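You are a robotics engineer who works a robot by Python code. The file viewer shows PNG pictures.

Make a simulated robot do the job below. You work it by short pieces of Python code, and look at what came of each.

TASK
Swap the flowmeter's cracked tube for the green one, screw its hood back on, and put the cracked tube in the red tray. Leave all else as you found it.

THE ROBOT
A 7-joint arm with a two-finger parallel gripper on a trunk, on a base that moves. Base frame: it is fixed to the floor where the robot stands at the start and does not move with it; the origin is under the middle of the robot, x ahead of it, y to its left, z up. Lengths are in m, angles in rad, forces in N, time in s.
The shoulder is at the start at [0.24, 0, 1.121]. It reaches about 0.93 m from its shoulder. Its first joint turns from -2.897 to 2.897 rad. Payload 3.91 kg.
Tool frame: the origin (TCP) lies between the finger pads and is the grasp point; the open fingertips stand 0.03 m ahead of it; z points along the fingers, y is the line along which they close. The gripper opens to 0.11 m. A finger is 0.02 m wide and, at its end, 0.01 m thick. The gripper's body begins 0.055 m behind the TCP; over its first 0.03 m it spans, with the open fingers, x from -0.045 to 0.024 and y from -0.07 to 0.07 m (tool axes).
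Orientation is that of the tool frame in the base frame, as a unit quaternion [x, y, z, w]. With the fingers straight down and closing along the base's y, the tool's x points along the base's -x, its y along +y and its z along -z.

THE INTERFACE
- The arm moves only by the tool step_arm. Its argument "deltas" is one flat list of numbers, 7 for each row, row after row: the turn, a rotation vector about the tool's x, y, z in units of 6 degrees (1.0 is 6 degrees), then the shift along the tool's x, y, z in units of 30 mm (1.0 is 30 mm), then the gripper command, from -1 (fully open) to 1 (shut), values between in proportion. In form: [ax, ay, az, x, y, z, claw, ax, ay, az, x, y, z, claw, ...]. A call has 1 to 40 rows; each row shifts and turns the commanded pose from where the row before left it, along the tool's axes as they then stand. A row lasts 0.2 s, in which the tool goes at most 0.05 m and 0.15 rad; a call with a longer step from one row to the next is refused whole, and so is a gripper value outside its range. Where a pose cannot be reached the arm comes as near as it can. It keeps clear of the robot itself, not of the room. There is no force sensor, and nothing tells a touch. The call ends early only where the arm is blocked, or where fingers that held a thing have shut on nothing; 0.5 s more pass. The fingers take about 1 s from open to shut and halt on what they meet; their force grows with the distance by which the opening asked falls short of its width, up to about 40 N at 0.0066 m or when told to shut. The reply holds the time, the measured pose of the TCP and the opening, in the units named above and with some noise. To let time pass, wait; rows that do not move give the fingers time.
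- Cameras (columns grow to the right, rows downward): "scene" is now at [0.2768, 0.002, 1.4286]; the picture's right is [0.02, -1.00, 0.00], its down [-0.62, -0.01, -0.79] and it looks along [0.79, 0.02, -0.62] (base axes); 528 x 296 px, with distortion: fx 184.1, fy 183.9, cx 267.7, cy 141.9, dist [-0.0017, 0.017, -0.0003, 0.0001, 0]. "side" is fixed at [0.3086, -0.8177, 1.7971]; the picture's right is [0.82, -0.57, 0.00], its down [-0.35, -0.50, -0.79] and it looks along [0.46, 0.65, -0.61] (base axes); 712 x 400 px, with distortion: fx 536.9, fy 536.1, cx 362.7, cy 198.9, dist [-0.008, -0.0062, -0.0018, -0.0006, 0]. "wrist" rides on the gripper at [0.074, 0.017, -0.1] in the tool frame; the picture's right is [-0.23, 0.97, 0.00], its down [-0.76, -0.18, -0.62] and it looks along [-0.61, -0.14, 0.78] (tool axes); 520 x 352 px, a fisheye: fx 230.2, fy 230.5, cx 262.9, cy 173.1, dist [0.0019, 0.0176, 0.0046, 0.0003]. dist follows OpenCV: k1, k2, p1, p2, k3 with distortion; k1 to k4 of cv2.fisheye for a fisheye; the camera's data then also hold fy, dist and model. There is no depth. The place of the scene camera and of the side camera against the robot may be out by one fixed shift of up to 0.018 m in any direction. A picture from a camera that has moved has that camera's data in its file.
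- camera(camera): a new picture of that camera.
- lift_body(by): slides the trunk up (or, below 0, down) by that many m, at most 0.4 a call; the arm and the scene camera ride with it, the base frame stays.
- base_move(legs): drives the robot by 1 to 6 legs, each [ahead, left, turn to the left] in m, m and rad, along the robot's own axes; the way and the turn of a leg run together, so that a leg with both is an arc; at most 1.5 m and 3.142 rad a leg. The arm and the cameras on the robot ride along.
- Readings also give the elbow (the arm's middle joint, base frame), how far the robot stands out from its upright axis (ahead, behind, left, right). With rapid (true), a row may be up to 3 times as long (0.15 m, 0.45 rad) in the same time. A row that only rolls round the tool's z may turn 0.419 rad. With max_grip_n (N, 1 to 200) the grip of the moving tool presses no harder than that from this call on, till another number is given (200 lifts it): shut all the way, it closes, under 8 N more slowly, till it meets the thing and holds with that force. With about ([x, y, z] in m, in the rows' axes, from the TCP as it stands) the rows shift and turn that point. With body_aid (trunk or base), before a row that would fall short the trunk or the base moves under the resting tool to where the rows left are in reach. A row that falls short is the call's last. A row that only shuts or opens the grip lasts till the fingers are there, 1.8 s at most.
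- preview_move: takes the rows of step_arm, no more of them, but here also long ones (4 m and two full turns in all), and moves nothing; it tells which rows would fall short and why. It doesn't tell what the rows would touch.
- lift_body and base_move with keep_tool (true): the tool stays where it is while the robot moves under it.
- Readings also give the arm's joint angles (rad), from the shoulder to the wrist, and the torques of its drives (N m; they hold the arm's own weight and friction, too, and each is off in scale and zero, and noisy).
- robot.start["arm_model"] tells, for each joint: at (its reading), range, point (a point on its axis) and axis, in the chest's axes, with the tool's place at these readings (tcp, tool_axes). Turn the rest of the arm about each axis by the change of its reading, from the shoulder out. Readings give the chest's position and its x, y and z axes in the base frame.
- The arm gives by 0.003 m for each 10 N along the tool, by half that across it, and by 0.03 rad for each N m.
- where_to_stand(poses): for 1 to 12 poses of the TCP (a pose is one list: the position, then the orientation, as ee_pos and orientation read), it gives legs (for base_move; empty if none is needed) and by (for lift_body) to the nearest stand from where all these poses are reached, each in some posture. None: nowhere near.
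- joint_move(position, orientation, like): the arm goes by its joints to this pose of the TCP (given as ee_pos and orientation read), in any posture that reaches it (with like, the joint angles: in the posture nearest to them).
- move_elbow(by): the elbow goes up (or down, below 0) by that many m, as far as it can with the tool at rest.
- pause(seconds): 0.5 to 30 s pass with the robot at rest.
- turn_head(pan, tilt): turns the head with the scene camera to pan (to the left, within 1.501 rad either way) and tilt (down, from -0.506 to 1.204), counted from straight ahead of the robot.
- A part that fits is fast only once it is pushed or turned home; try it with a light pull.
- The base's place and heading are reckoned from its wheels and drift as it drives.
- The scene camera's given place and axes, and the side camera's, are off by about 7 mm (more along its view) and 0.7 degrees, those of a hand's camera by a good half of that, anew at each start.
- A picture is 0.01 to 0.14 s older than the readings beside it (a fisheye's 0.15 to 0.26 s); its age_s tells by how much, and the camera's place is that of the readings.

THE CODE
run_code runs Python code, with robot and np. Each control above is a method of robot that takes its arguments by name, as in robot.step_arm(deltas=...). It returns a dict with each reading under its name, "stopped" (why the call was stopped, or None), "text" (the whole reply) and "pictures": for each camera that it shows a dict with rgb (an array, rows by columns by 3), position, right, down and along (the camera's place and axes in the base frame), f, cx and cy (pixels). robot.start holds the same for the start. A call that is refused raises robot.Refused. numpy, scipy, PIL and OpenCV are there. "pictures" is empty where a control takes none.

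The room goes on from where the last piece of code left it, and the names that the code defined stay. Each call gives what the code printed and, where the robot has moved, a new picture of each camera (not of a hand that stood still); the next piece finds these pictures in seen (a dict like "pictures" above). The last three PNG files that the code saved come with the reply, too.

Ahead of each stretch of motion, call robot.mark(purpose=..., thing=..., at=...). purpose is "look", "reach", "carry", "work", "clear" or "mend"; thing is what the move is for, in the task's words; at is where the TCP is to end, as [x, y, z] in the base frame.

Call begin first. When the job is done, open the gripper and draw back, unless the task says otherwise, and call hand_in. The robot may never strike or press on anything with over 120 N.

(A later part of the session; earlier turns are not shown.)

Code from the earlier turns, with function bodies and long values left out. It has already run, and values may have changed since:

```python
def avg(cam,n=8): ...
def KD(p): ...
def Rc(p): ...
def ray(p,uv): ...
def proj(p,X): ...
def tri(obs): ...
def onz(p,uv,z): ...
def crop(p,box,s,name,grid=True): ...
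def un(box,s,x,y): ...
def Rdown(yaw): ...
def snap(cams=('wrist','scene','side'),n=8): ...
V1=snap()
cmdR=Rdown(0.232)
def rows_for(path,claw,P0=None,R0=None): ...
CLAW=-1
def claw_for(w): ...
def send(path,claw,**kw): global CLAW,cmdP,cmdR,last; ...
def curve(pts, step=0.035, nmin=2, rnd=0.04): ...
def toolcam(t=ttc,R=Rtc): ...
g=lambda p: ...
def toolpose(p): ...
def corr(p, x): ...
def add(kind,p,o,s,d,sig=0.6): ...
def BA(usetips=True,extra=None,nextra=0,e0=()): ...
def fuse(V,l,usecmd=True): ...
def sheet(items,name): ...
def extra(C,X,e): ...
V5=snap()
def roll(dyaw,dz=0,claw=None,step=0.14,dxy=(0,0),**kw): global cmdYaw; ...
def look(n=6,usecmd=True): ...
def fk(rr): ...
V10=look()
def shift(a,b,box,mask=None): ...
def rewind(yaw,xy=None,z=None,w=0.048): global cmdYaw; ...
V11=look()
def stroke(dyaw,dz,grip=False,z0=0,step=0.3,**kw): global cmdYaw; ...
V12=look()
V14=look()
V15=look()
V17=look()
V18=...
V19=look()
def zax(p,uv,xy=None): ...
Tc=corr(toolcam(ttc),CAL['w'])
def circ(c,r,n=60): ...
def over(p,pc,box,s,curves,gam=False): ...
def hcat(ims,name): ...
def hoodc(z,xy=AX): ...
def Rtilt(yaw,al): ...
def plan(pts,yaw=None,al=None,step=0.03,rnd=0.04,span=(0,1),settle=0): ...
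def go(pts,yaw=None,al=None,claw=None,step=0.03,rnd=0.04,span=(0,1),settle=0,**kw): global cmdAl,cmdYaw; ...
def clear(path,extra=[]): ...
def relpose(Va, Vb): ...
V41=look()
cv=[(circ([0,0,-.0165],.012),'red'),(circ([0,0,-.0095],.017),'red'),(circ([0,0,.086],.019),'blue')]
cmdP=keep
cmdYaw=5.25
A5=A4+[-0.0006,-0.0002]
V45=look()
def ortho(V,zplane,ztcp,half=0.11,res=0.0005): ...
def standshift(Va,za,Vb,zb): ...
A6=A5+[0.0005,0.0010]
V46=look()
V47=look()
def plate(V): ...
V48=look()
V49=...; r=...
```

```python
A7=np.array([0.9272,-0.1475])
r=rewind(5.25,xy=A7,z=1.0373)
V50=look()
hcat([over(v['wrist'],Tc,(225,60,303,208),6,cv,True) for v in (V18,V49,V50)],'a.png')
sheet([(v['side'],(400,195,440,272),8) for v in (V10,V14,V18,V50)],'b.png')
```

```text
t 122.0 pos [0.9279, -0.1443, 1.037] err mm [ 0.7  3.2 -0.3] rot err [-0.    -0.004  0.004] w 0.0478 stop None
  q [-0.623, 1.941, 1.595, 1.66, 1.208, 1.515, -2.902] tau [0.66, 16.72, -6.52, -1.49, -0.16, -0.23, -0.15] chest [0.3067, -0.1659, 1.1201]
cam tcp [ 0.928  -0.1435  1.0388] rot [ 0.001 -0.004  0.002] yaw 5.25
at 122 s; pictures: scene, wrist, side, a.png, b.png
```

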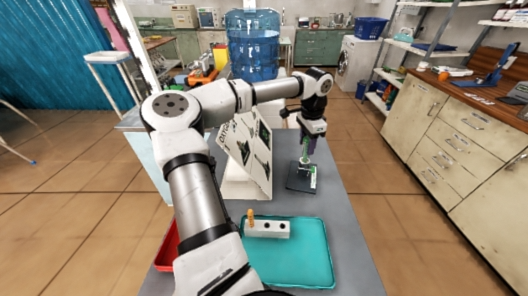

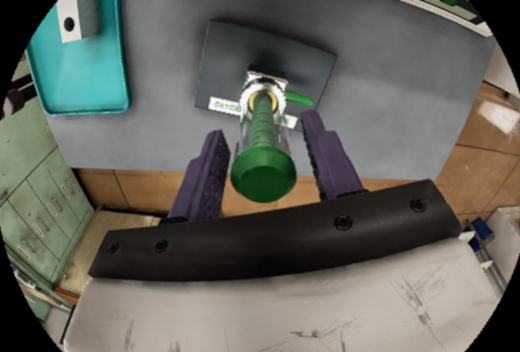

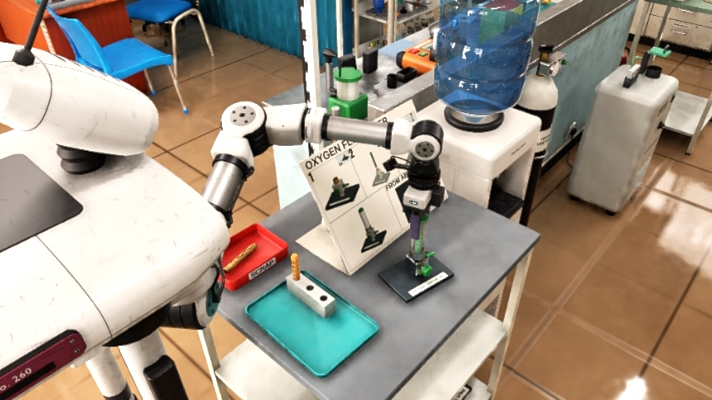

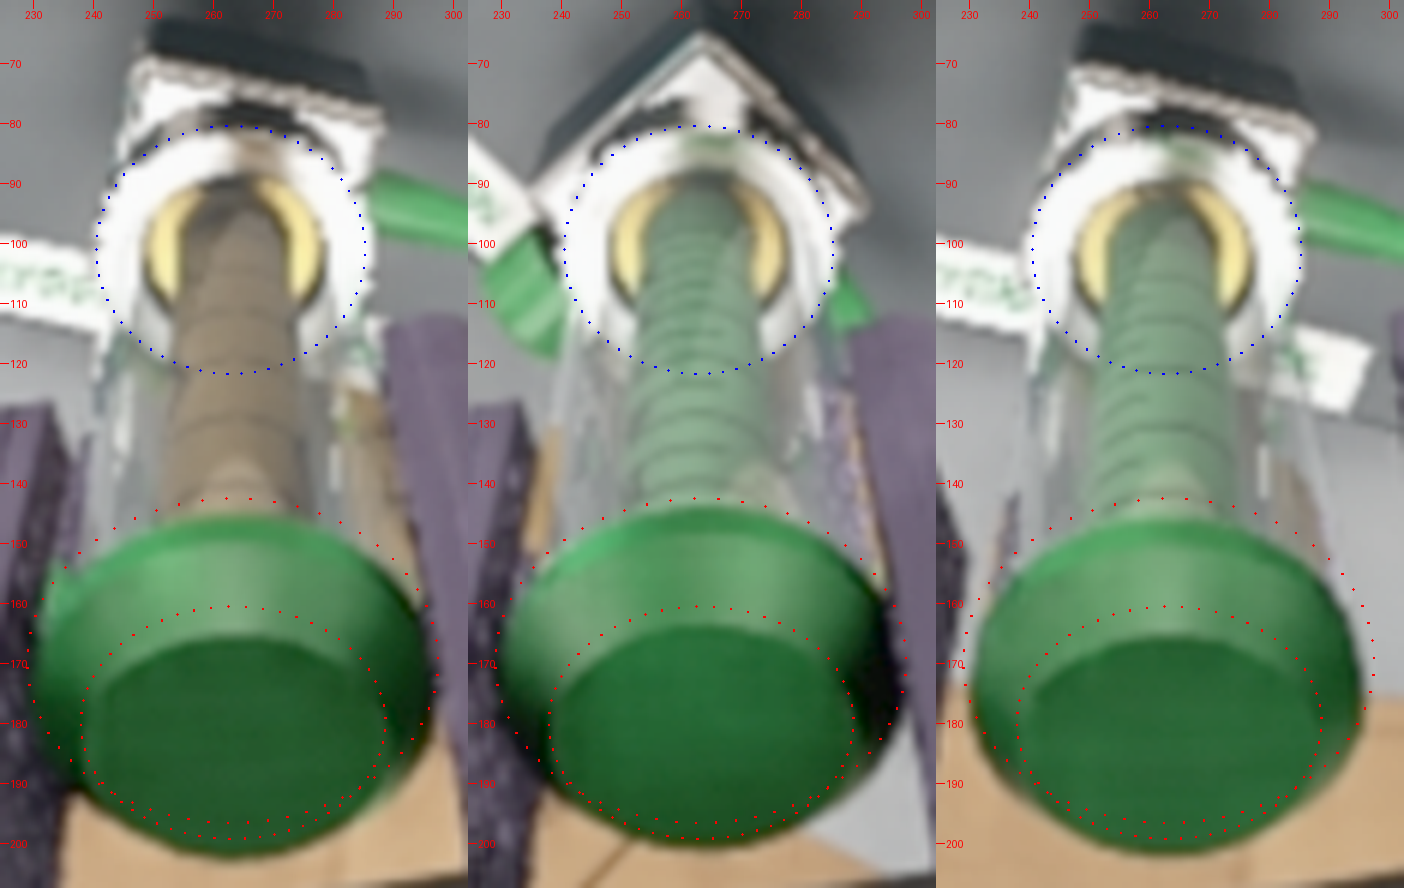

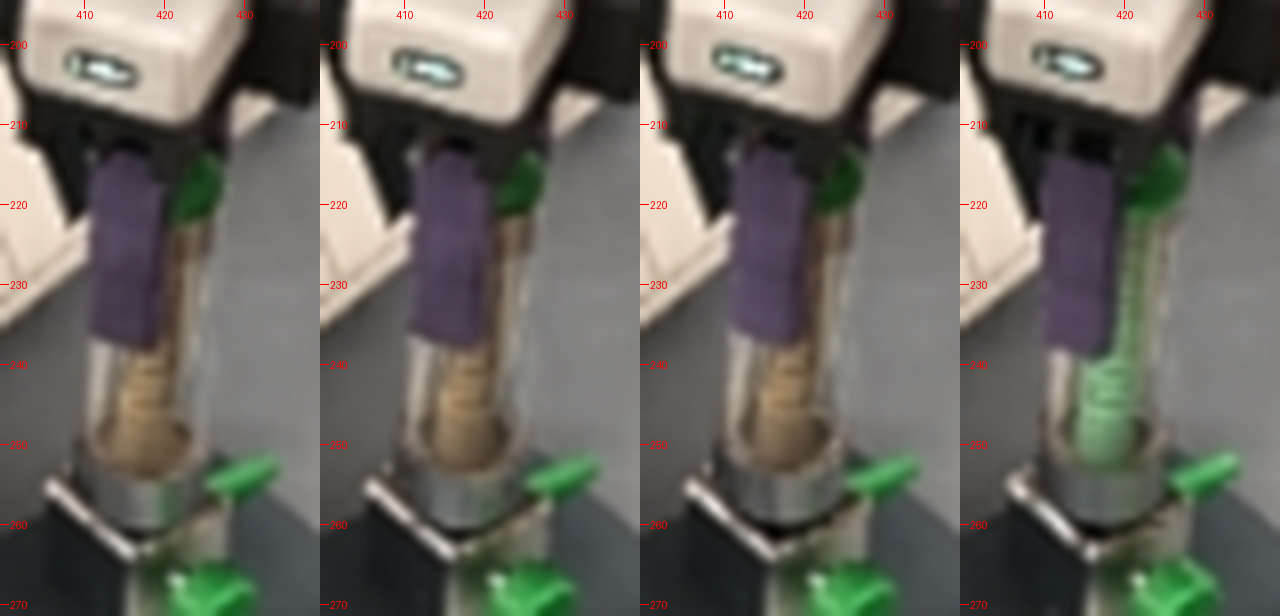

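```python
cmd0=cmdP+[0,-0.0005,0]
r=send([(cmd0,cmdR),(cmd0,cmdR)],[CLAW,1])
r=stroke(-5.8,-0.0011,z0=-0.0012)
V51=look();print(plate(V51),'vs V49',shift(V49['side'],V51['side'],(410,185,440,212)))
sheet([(v['side'],(400,195,440,272),8) for v in (V5,V11,V49,V51)],'b.png')
if r['joint torques'][6]<0.1 and np.abs(plate(V51)).max()<0.5:
    r=rewind(5.25,z=1.0363)
    V52=look()
    hcat([over(v['wrist'],Tc,(225,60,303,208),6,cv,True) for v in (V50,V51,V52)],'a.png')
```

```text
t 123.1 pos [0.9279, -0.1449, 1.0382] err mm [0.7 3.1 0.9] rot err [ 0.003 -0.002  0.002] w 0.0321 stop None
  q [-0.621, 1.941, 1.595, 1.66, 1.206, 1.515, -2.902] tau [0.95, 15.94, -6.89, -2.3, -0.05, -0.19, -0.05] chest [0.3066, -0.166, 1.1202]
t 127.9 pos [0.9264, -0.1458, 1.0364] err mm [-0.8  2.2  1.4] rot err [ 0.002 -0.001 -0.003] w 0.0319 stop None
  q [-0.599, 1.703, 1.384, 1.658, 1.422, 1.745, 2.843] tau [1.4, 15.36, -5.91, -0.87, 0.43, -0.49, -0.09] chest [0.3062, -0.1659, 1.1197]
  fk [1.  1.9 1.1] yaw -0.55
cam tcp [ 0.9283 -0.1456  1.0376] rot [ 0.003 -0.002 -0.005] yaw -0.55
[array([0.01, 0.03]), array([-0.05, -0.02])] vs V49 (array([-0.46,  0.35]), 0.993)
t 132.4 pos [0.9285, -0.1458, 1.0349] err mm [ 1.3  2.2 -1.4] rot err [-0.002 -0.003  0.002] w 0.0476 stop None
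  q [-0.621, 1.979, 1.635, 1.662, 1.169, 1.471, -2.887] tau [0.99, 16.16, -6.76, -1.89, -0.08, -0.28, -0.11] chest [0.3055, -0.1658, 1.1201]
cam tcp [ 0.9281 -0.146   1.0369] rot [-0.002 -0.003  0.002] yaw 5.25
at 132 s; pictures: scene, wrist, side, b.png, a.png
```

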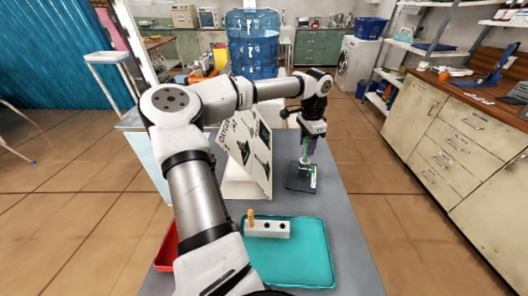

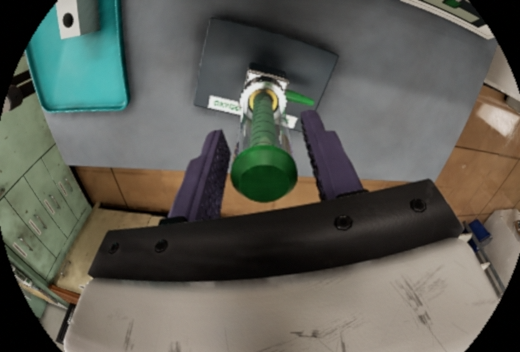

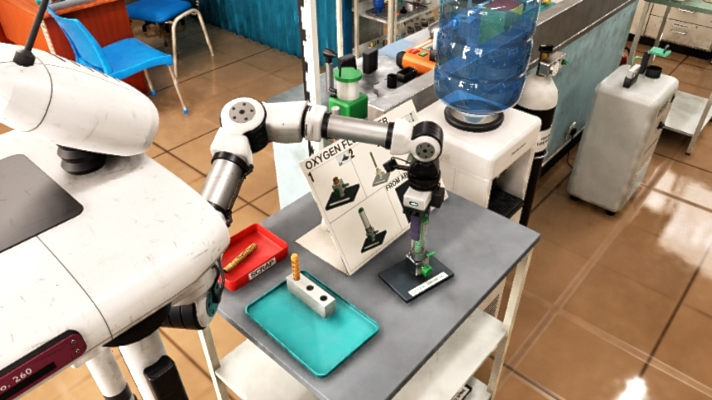

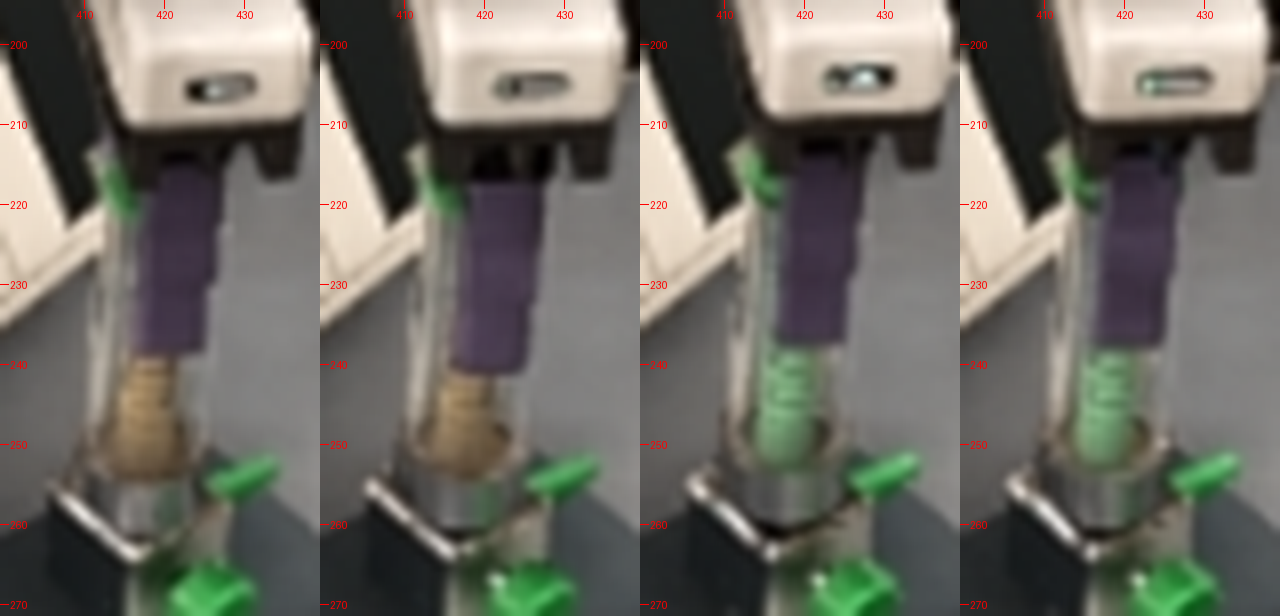

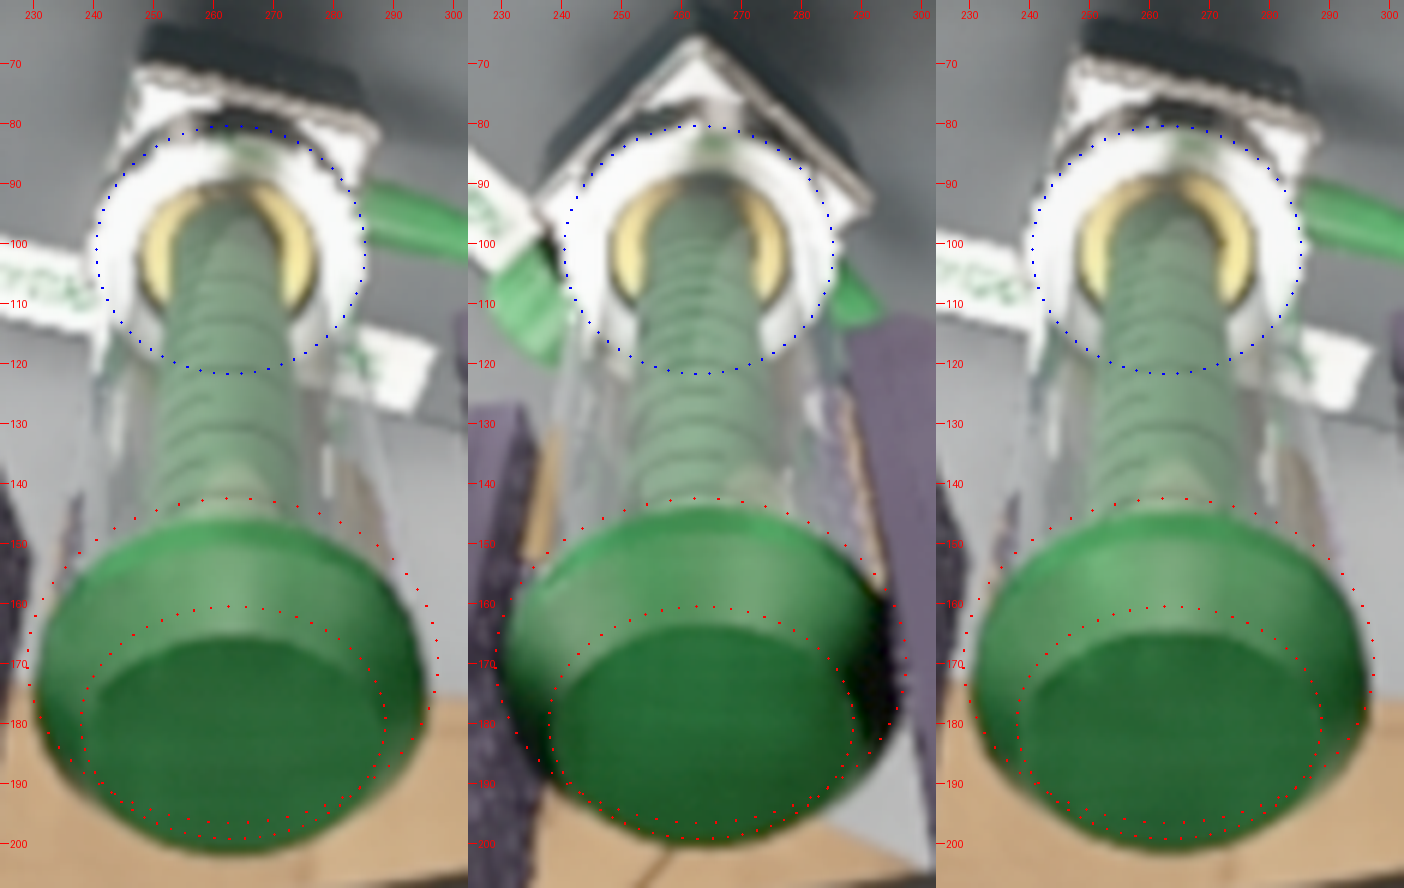

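```python
r=stroke(-4.6,-0.0009,grip=True,z0=-0.0012)
V53=look(4);print(plate(V53))
def loose(r,V): return r['joint torques'][6]<0.08 and np.abs(plate(V)).max()<0.5
while loose(r,V53) and cmdYaw>-0.5:
    r=roll(-0.4,-0.00008,claw=1,step=0.2)
    V53=look(4);print(plate(V53))
sheet([(v['side'],(400,195,440,272),8) for v in (V5,V11,V51,V53)],'b.png')
```

```text
t 137.1 pos [0.926, -0.1469, 1.0356] err mm [-1.2  1.1  1.4] rot err [ 0.002  0.001 -0.003] w 0.0323 stop None
  q [-0.604, 1.726, 1.41, 1.662, 1.401, 1.716, 1.642] tau [-1.55, 15.64, -4.95, -0.92, 0.76, 0.16, -0.12] chest [0.3053, -0.1657, 1.121]
  fk [-0.4  1.3  0.8] yaw 0.65
cam tcp [ 0.9281 -0.147   1.0357] rot [ 0.003 -0.002 -0.003] yaw 0.65
[array([-0.06,  0.05]), array([-0.06, -0.01])]
t 137.8 pos [0.9258, -0.1465, 1.0355] err mm [-1.4  1.5  1.4] rot err [ 0.002 -0.004  0.001] w 0.0323 stop None
  q [-0.602, 1.709, 1.395, 1.665, 1.417, 1.731, 2.039] tau [-0.18, 16.19, -6.49, -1.11, 0.56, -0.08, -0.05] chest [0.3053, -0.1655, 1.121]
cam tcp [ 0.9276 -0.1465  1.0348] rot [ 0.004 -0.002 -0.003] yaw 0.25
[array([-0.06,  0.05]), array([-0.06, -0.01])]
t 138.6 pos [0.9262, -0.1465, 1.0352] err mm [-1.   1.5  1.2] rot err [ 0.002 -0.004 -0.   ] w 0.0323 stop None
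  q [-0.602, 1.695, 1.382, 1.665, 1.431, 1.745, 2.436] tau [-0.32, 16.61, -6.5, -1.11, 0.66, 0.05, -0.05] chest [0.3054, -0.1656, 1.121]
cam tcp [ 0.9262 -0.1471  1.0356] rot [ 0.003 -0.004  0.   ] yaw -0.15
[array([-0.01,  0.02]), array([-0.03, -0.04])]
t 139.4 pos [0.9264, -0.146, 1.0351] err mm [-0.8  2.   1.1] rot err [-0.001 -0.004  0.001] w 0.0323 stop None
  q [-0.599, 1.681, 1.37, 1.665, 1.443, 1.758, 2.834] tau [1.28, 16.22, -6.59, -0.56, 0.36, -0.45, -0.05] chest [0.3052, -0.1653, 1.121]
cam tcp [ 0.9277 -0.1466  1.0362] rot [-0.002 -0.004 -0.   ] yaw -0.55
[array([-0.04,  0.02]), array([-0.03, -0.06])]
at 139 s; pictures: scene, wrist, side, b.png
```

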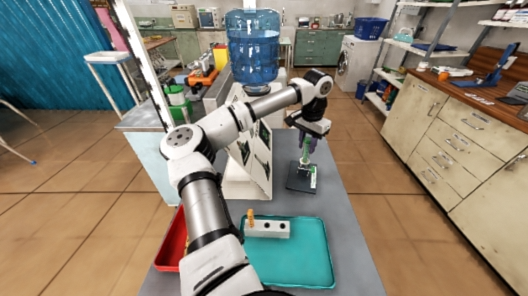

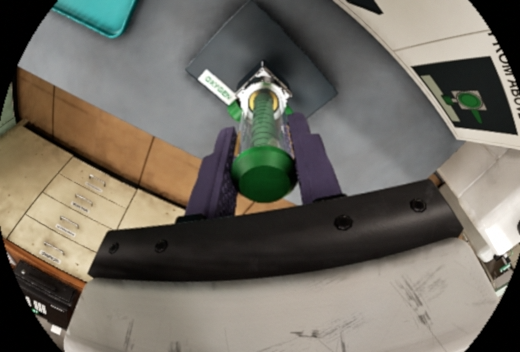

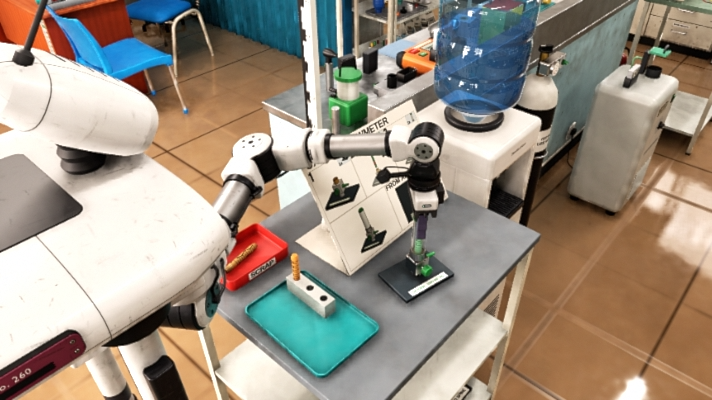

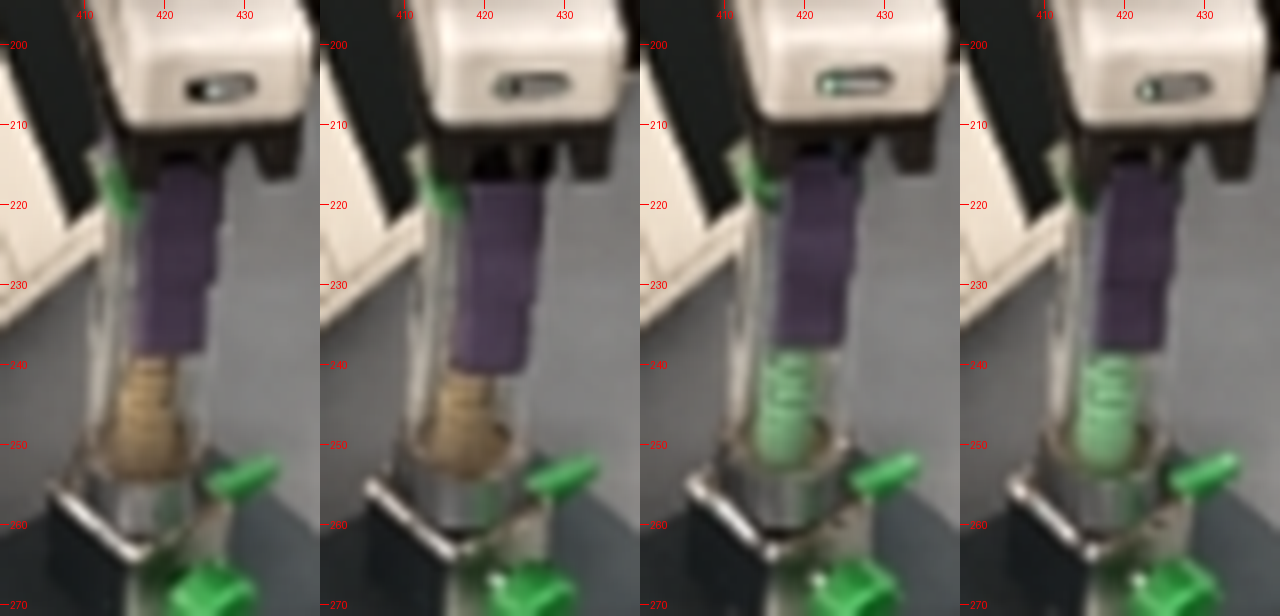

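```python
r=rewind(2.8,xy=[0.9268,-0.1482],z=1.0353)
r=stroke(-0.3,-0.00006,grip=True,z0=-0.001,step=0.15)
V54=look(4);print(plate(V54))
while loose(r,V54) and cmdYaw>-0.3:
    r=roll(-0.28,-0.00005,claw=1,step=0.14)
    V54=look(4);print(plate(V54))
sheet([(v['side'],(370,195,465,308),6) for v in (V5,V54)],'b.png')
```

```text
t 142.6 pos [0.928, -0.1453, 1.0346] err mm [ 1.2  2.9 -0.7] rot err [-0.001  0.004 -0.002] w 0.0479 stop None
  q [-0.618, 1.868, 1.539, 1.656, 1.269, 1.578, -0.469] tau [0.74, 16.45, -7.47, -1.3, 0.03, -0.34, -0.08] chest [0.3056, -0.1653, 1.1211]
t 144.9 pos [0.9267, -0.1477, 1.0342] err mm [-0.1  0.5 -0. ] rot err [0.001 0.004 0.003] w 0.0325 stop None
  q [-0.616, 1.847, 1.52, 1.658, 1.292, 1.599, -0.182] tau [0.8, 15.22, -6.4, -1.02, -0.06, -0.11, -0.03] chest [0.3055, -0.1653, 1.1212]
  fk [0.8 2.8 0.6] yaw 2.5
cam tcp [ 0.9274 -0.1465  1.0364] rot [0.002 0.002 0.002] yaw 2.5
[array([-0.05,  0.01]), array([ 0.03, -0.09])]
t 145.6 pos [0.9268, -0.1476, 1.0341] err mm [ 0.   0.6 -0.1] rot err [0.004 0.004 0.003] w 0.0325 stop None
  q [-0.614, 1.827, 1.501, 1.658, 1.311, 1.618, 0.093] tau [0.46, 15.27, -6.13, -0.8, 0.0, 0.06, -0.16] chest [0.3055, -0.1654, 1.1211]
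cam tcp [ 0.9277 -0.1453  1.035 ] rot [0.002 0.003 0.002] yaw 2.22
[array([-0.04,  0.01]), array([ 0.02, -0.09])]
t 146.3 pos [0.9269, -0.1475, 1.034] err mm [ 0.1  0.7 -0.1] rot err [0.001 0.002 0.003] w 0.0325 stop None
  q [-0.613, 1.808, 1.485, 1.658, 1.328, 1.635, 0.367] tau [0.97, 15.7, -5.91, -0.6, -0.08, -0.04, -0.05] chest [0.3055, -0.1654, 1.1211]
cam tcp [ 0.9278 -0.1455  1.0356] rot [0.003 0.002 0.003] yaw 1.94
[array([-0.04,  0.02]), array([-0.02, -0.08])]
t 147.1 pos [0.927, -0.1475, 1.034] err mm [ 0.2  0.7 -0.1] rot err [0.003 0.    0.007] w 0.0325 stop None
  q [-0.613, 1.791, 1.47, 1.658, 1.344, 1.651, 0.639] tau [0.63, 15.61, -6.22, -0.52, 0.02, 0.11, 0.06] chest [0.3055, -0.1654, 1.1211]
cam tcp [ 0.9282 -0.1446  1.0355] rot [ 0.005 -0.001  0.006] yaw 1.66
[array([-0.05,  0.01]), array([-0.02, -0.07])]
t 147.8 pos [0.9272, -0.1475, 1.0339] err mm [ 0.4  0.7 -0.1] rot err [0.002 0.001 0.014] w 0.0325 stop None
  q [-0.611, 1.775, 1.456, 1.66, 1.358, 1.667, 0.911] tau [0.24, 15.55, -6.02, -0.5, 0.13, 0.43, 0.15] chest [0.3056, -0.1656, 1.1211]
cam tcp [ 0.9287 -0.1452  1.0348] rot [0.003 0.    0.012] yaw 1.38
[array([-0.04,  0.01]), array([ 0.01, -0.08])]
at 148 s; pictures: scene, wrist, side, b.png
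```

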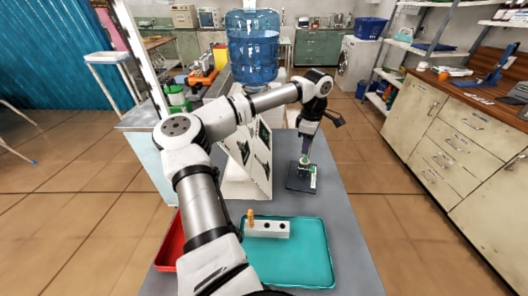

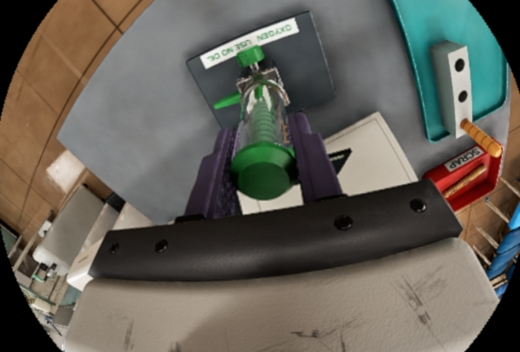

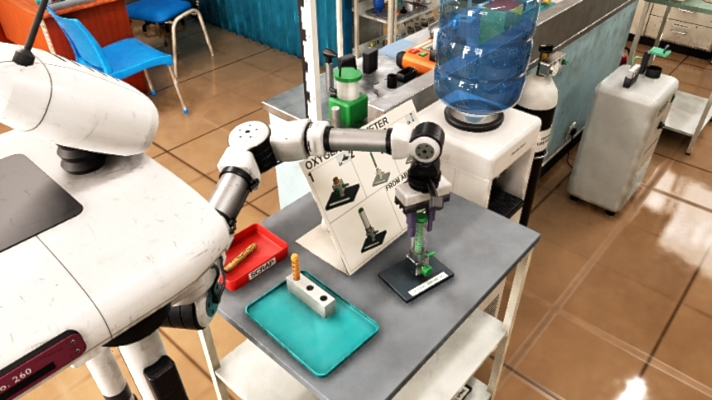

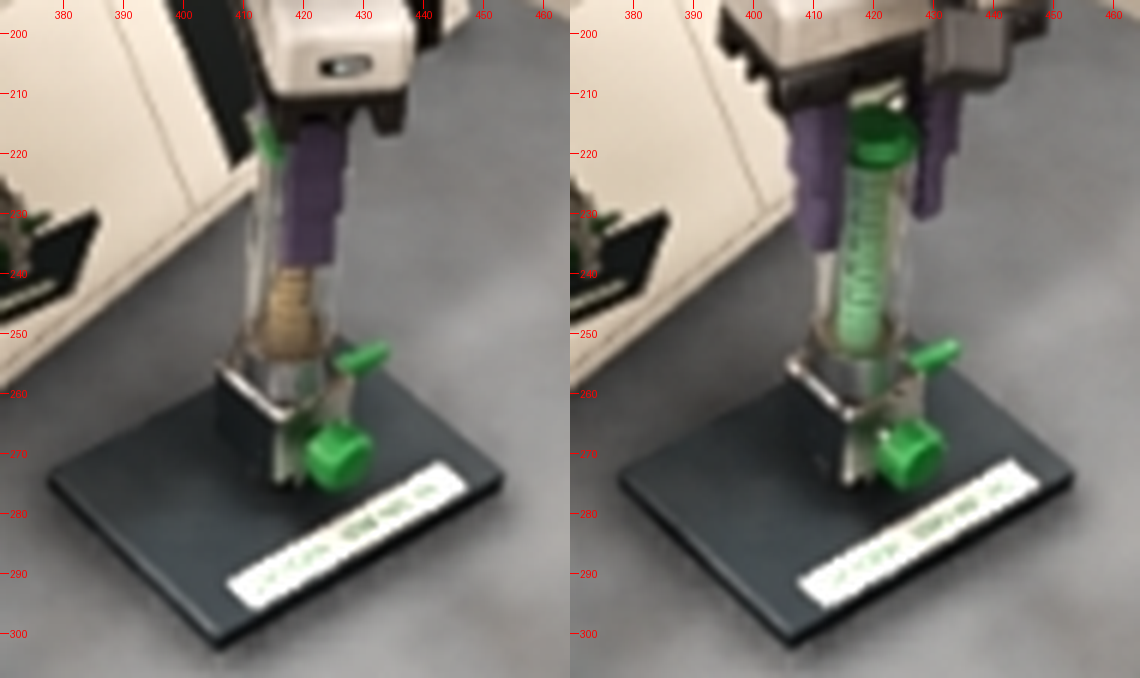

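```python
r=send([(cmdP,Rdown(cmdYaw-0.05)),(cmdP,Rdown(cmdYaw-0.1)),(cmdP,Rdown(cmdYaw-0.1))],1);cmdYaw-=0.1
V55=look(4);print(plate(V55))
```

```text
t 148.4 pos [0.9279, -0.1456, 1.0343] err mm [1.1 2.6 0.3] rot err [0.    0.    0.017] w 0.0325 stop None
  q [-0.611, 1.77, 1.45, 1.66, 1.363, 1.672, 1.009] tau [0.37, 15.79, -6.06, -0.24, 0.09, 0.18, 0.33] chest [0.3055, -0.1655, 1.1211]
cam tcp [ 0.9283 -0.1451  1.0349] rot [ 0.001 -0.001  0.013] yaw 1.28
[array([-0.05,  0.02]), array([ 0.01, -0.08])]
at 148 s; pictures: scene, wrist, side
```

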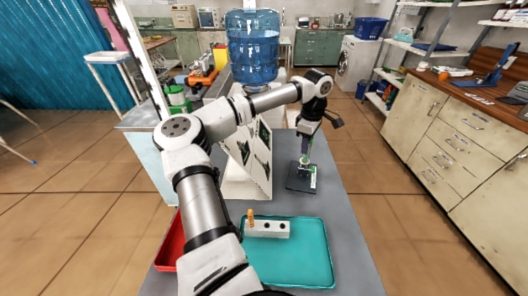

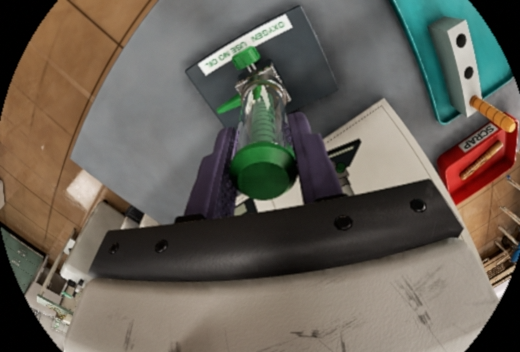

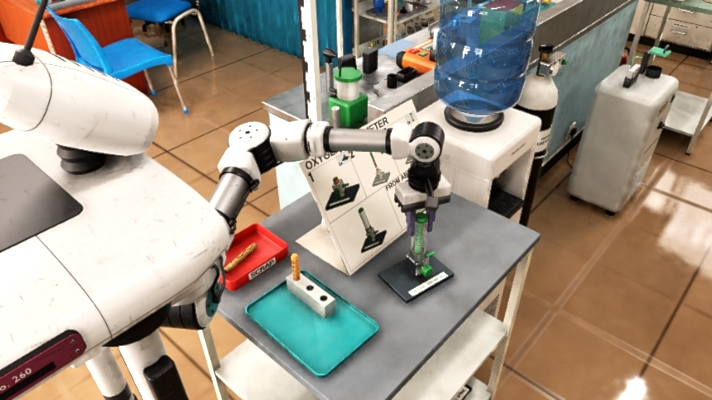

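```python
r=send([(cmdP,Rdown(cmdYaw-0.04)),(cmdP,Rdown(cmdYaw-0.08)),(cmdP,Rdown(cmdYaw-0.08))],1);cmdYaw-=0.08
V56=look(4);print(plate(V56))
sheet([(v['side'],(400,205,440,280),10) for v in (V1,V12,V56)],'b.png')
```

```text
t 149.1 pos [0.9294, -0.1456, 1.034] err mm [ 2.6  2.6 -0. ] rot err [-0.001 -0.003  0.015] w 0.0322 stop None
  q [-0.613, 1.765, 1.447, 1.658, 1.368, 1.676, 1.087] tau [2.06, 15.38, -5.95, 0.66, -0.87, 0.44, 0.27] chest [0.3057, -0.1653, 1.1211]
cam tcp [ 0.9278 -0.1433  1.0357] rot [ 0.001 -0.002  0.018] yaw 1.2
[array([-0.06,  0.04]), array([-0.06, -0.06])]
at 149 s; pictures: scene, wrist, side, b.png
```

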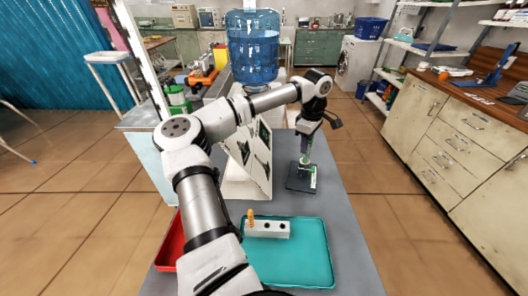

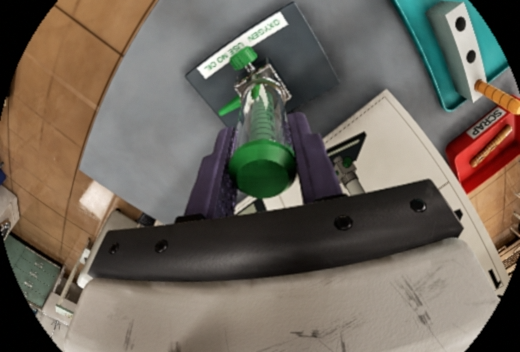

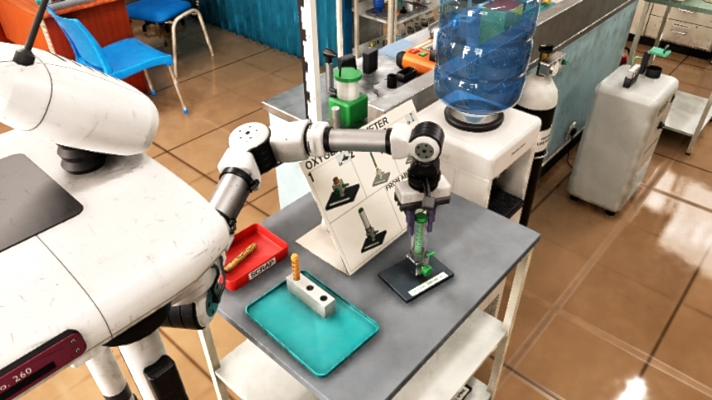

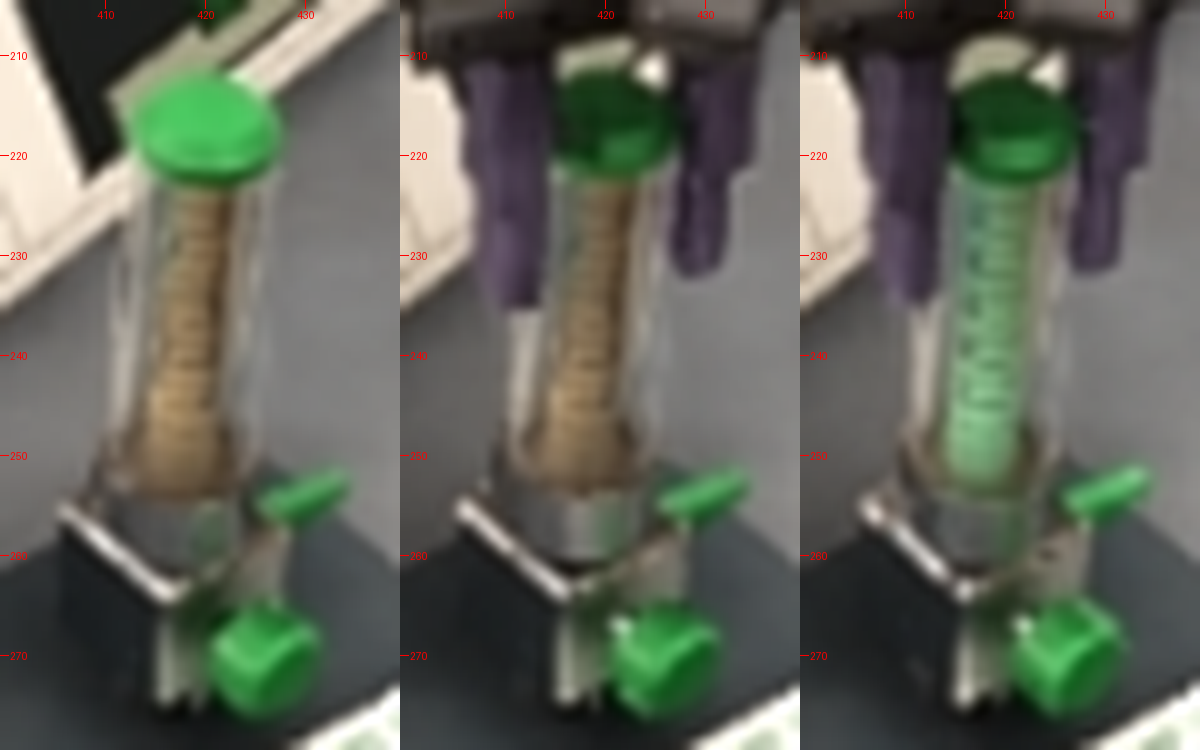

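```python
p=np.array([*cmdP[:2],1.0378])
r=send([(p,cmdR)]*3,1)
V57=look(4);print(plate(V57),'hand',shift(V56['side'],V57['side'],(400,185,445,212)),'cap',shift(V56['side'],V57['side'],(412,208,430,226)))
```

```text
t 149.8 pos [0.9295, -0.1457, 1.034] err mm [ 2.7  2.5 -3.8] rot err [-0.001 -0.003  0.015] w 0.0324 stop None
  q [-0.613, 1.766, 1.445, 1.66, 1.367, 1.676, 1.087] tau [2.42, 18.13, -9.99, 0.15, -0.69, -0.17, 0.34] chest [0.3059, -0.1664, 1.12]
cam tcp [ 0.9279 -0.1433  1.0357] rot [ 0.001 -0.001  0.018] yaw 1.2
[array([-0.05,  0.05]), array([-0.06, -0.05])] hand (array([ 0.09, -0.1 ]), 0.997) cap (array([0.05, 0.08]), 0.989)
at 150 s; pictures: scene, wrist, side
```

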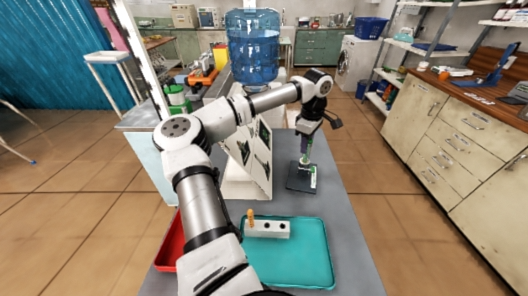

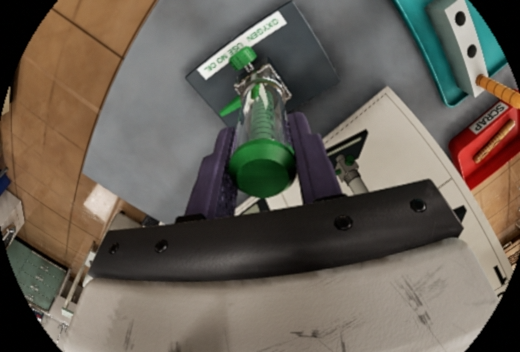

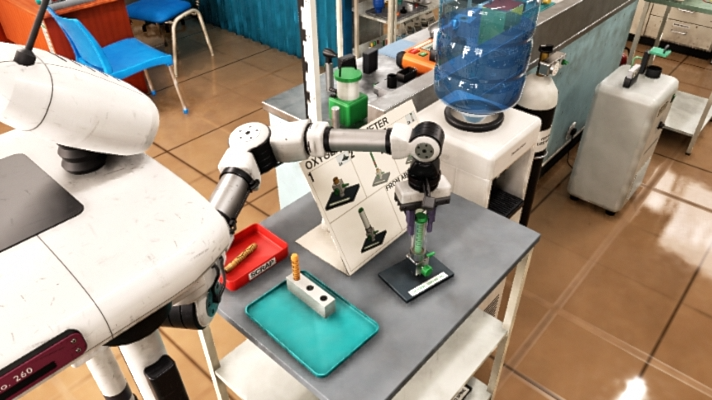

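```python
END=[0.79,-0.15,1.17]
robot.mark(purpose="clear",thing="flowmeter's hood",at=END)
p=np.array([*cmdP[:2],1.0355])
r=send([(p,cmdR),(p,cmdR)],[1,claw_for(0.06)])
r=go([[*cmdP[:2],1.15],END],claw=-1,step=0.03,rnd=0.05,settle=1)
V58=look(8)
sheet([(v['side'],(370,200,465,308),7) for v in (V1,V58)],'a.png')
sheet([(v['side'],(190,200,400,385),3) for v in (V1,V58)],'b.png')
print('cap',shift(V1['side'],V58['side'],(410,208,430,226)),'plate',shift(V1['side'],V58['side'],(400,275,450,300)),'orange',shift(V1['side'],V58['side'],(286,250,302,282)),'red',shift(V1['side'],V58['side'],(245,255,282,282)),'teal',shift(V1['side'],V58['side'],(300,355,340,380)))
```

```text
t 150.7 pos [0.9267, -0.1471, 1.0358] err mm [-0.1  1.1  0.3] rot err [ 0.     0.    -0.002] w 0.0599 stop None
  q [-0.613, 1.766, 1.443, 1.663, 1.367, 1.677, 1.1] tau [1.43, 16.9, -7.49, -0.81, -0.1, -0.19, -0.08] chest [0.3055, -0.1665, 1.1202]
t 153.1 pos [0.7919, -0.1478, 1.1693] err mm [ 1.9  2.2 -0.7] rot err [-0.001 -0.006 -0.002] w 0.1102 stop None
  q [-0.829, 1.918, 1.096, 1.95, 1.058, 1.847, 0.899] tau [1.08, 12.63, -5.46, -2.61, -0.04, -0.2, -0.07] chest [0.3055, -0.1666, 1.1203]
cam tcp [ 0.7917 -0.1466  1.1689] rot [ 0.001 -0.005 -0.005] yaw 1.2
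cap (array([ 0.15, -0.07]), 0.987) plate (array([ 0.13, -0.25]), 0.997) orange (array([ 0.04, -0.12]), 0.986) red (array([0.19, 0.27]), 0.883) teal (array([-0.06, -0.05]), 0.986)
at 153 s; pictures: scene, wrist, side, a.png, b.png
```

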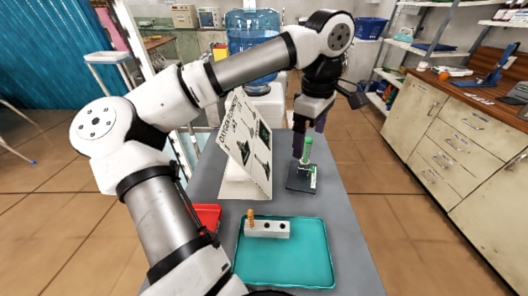

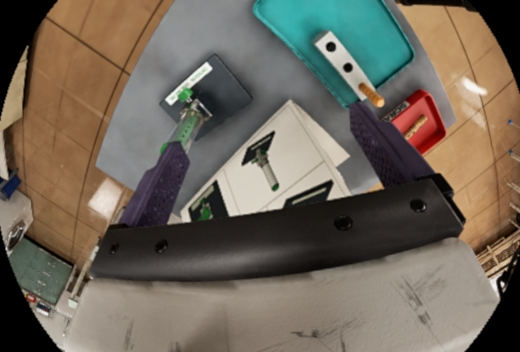

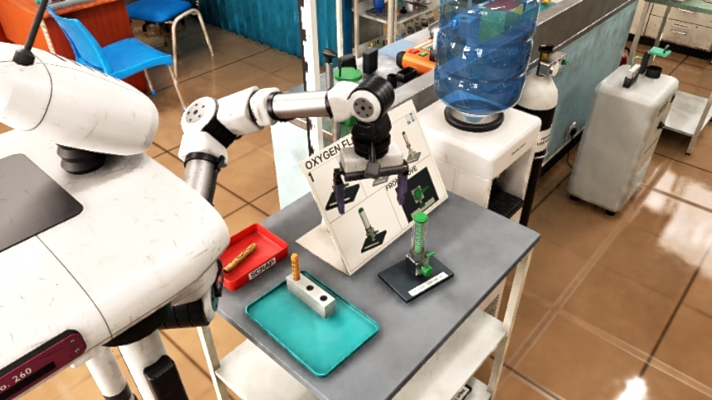

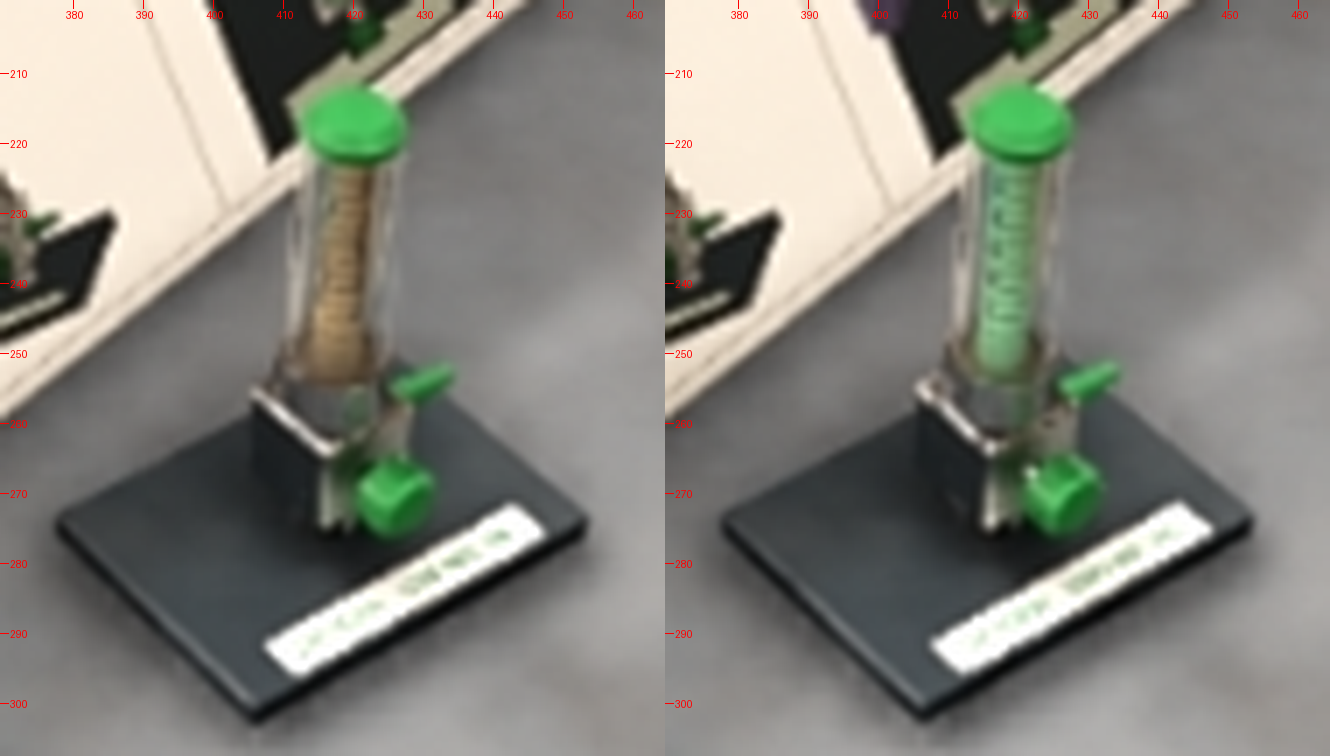

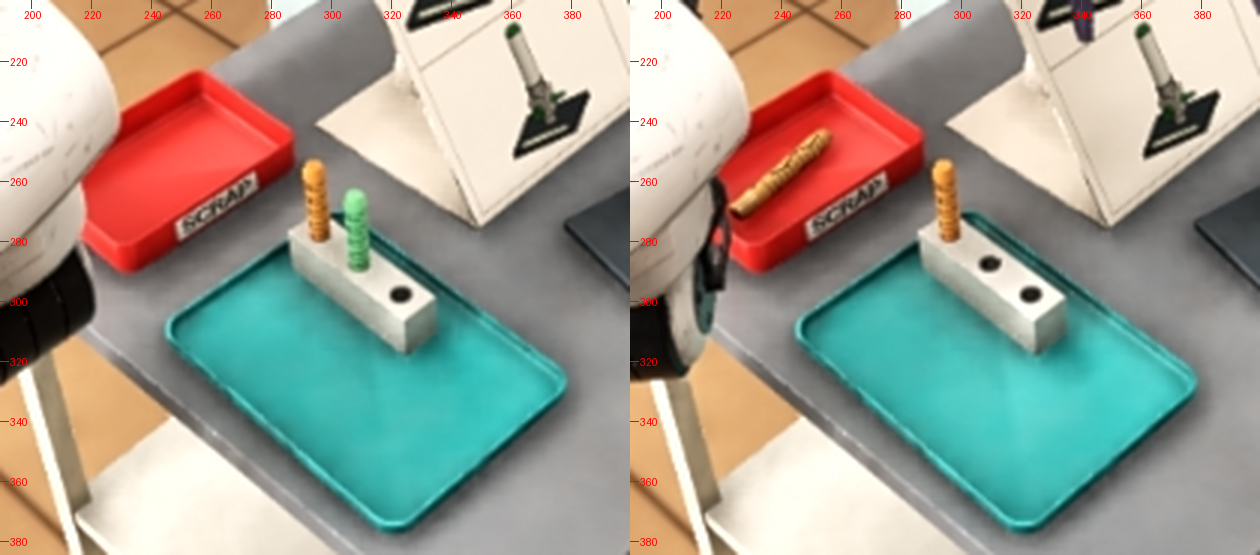

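Request:
hand_in()

```text
Handed in.
```

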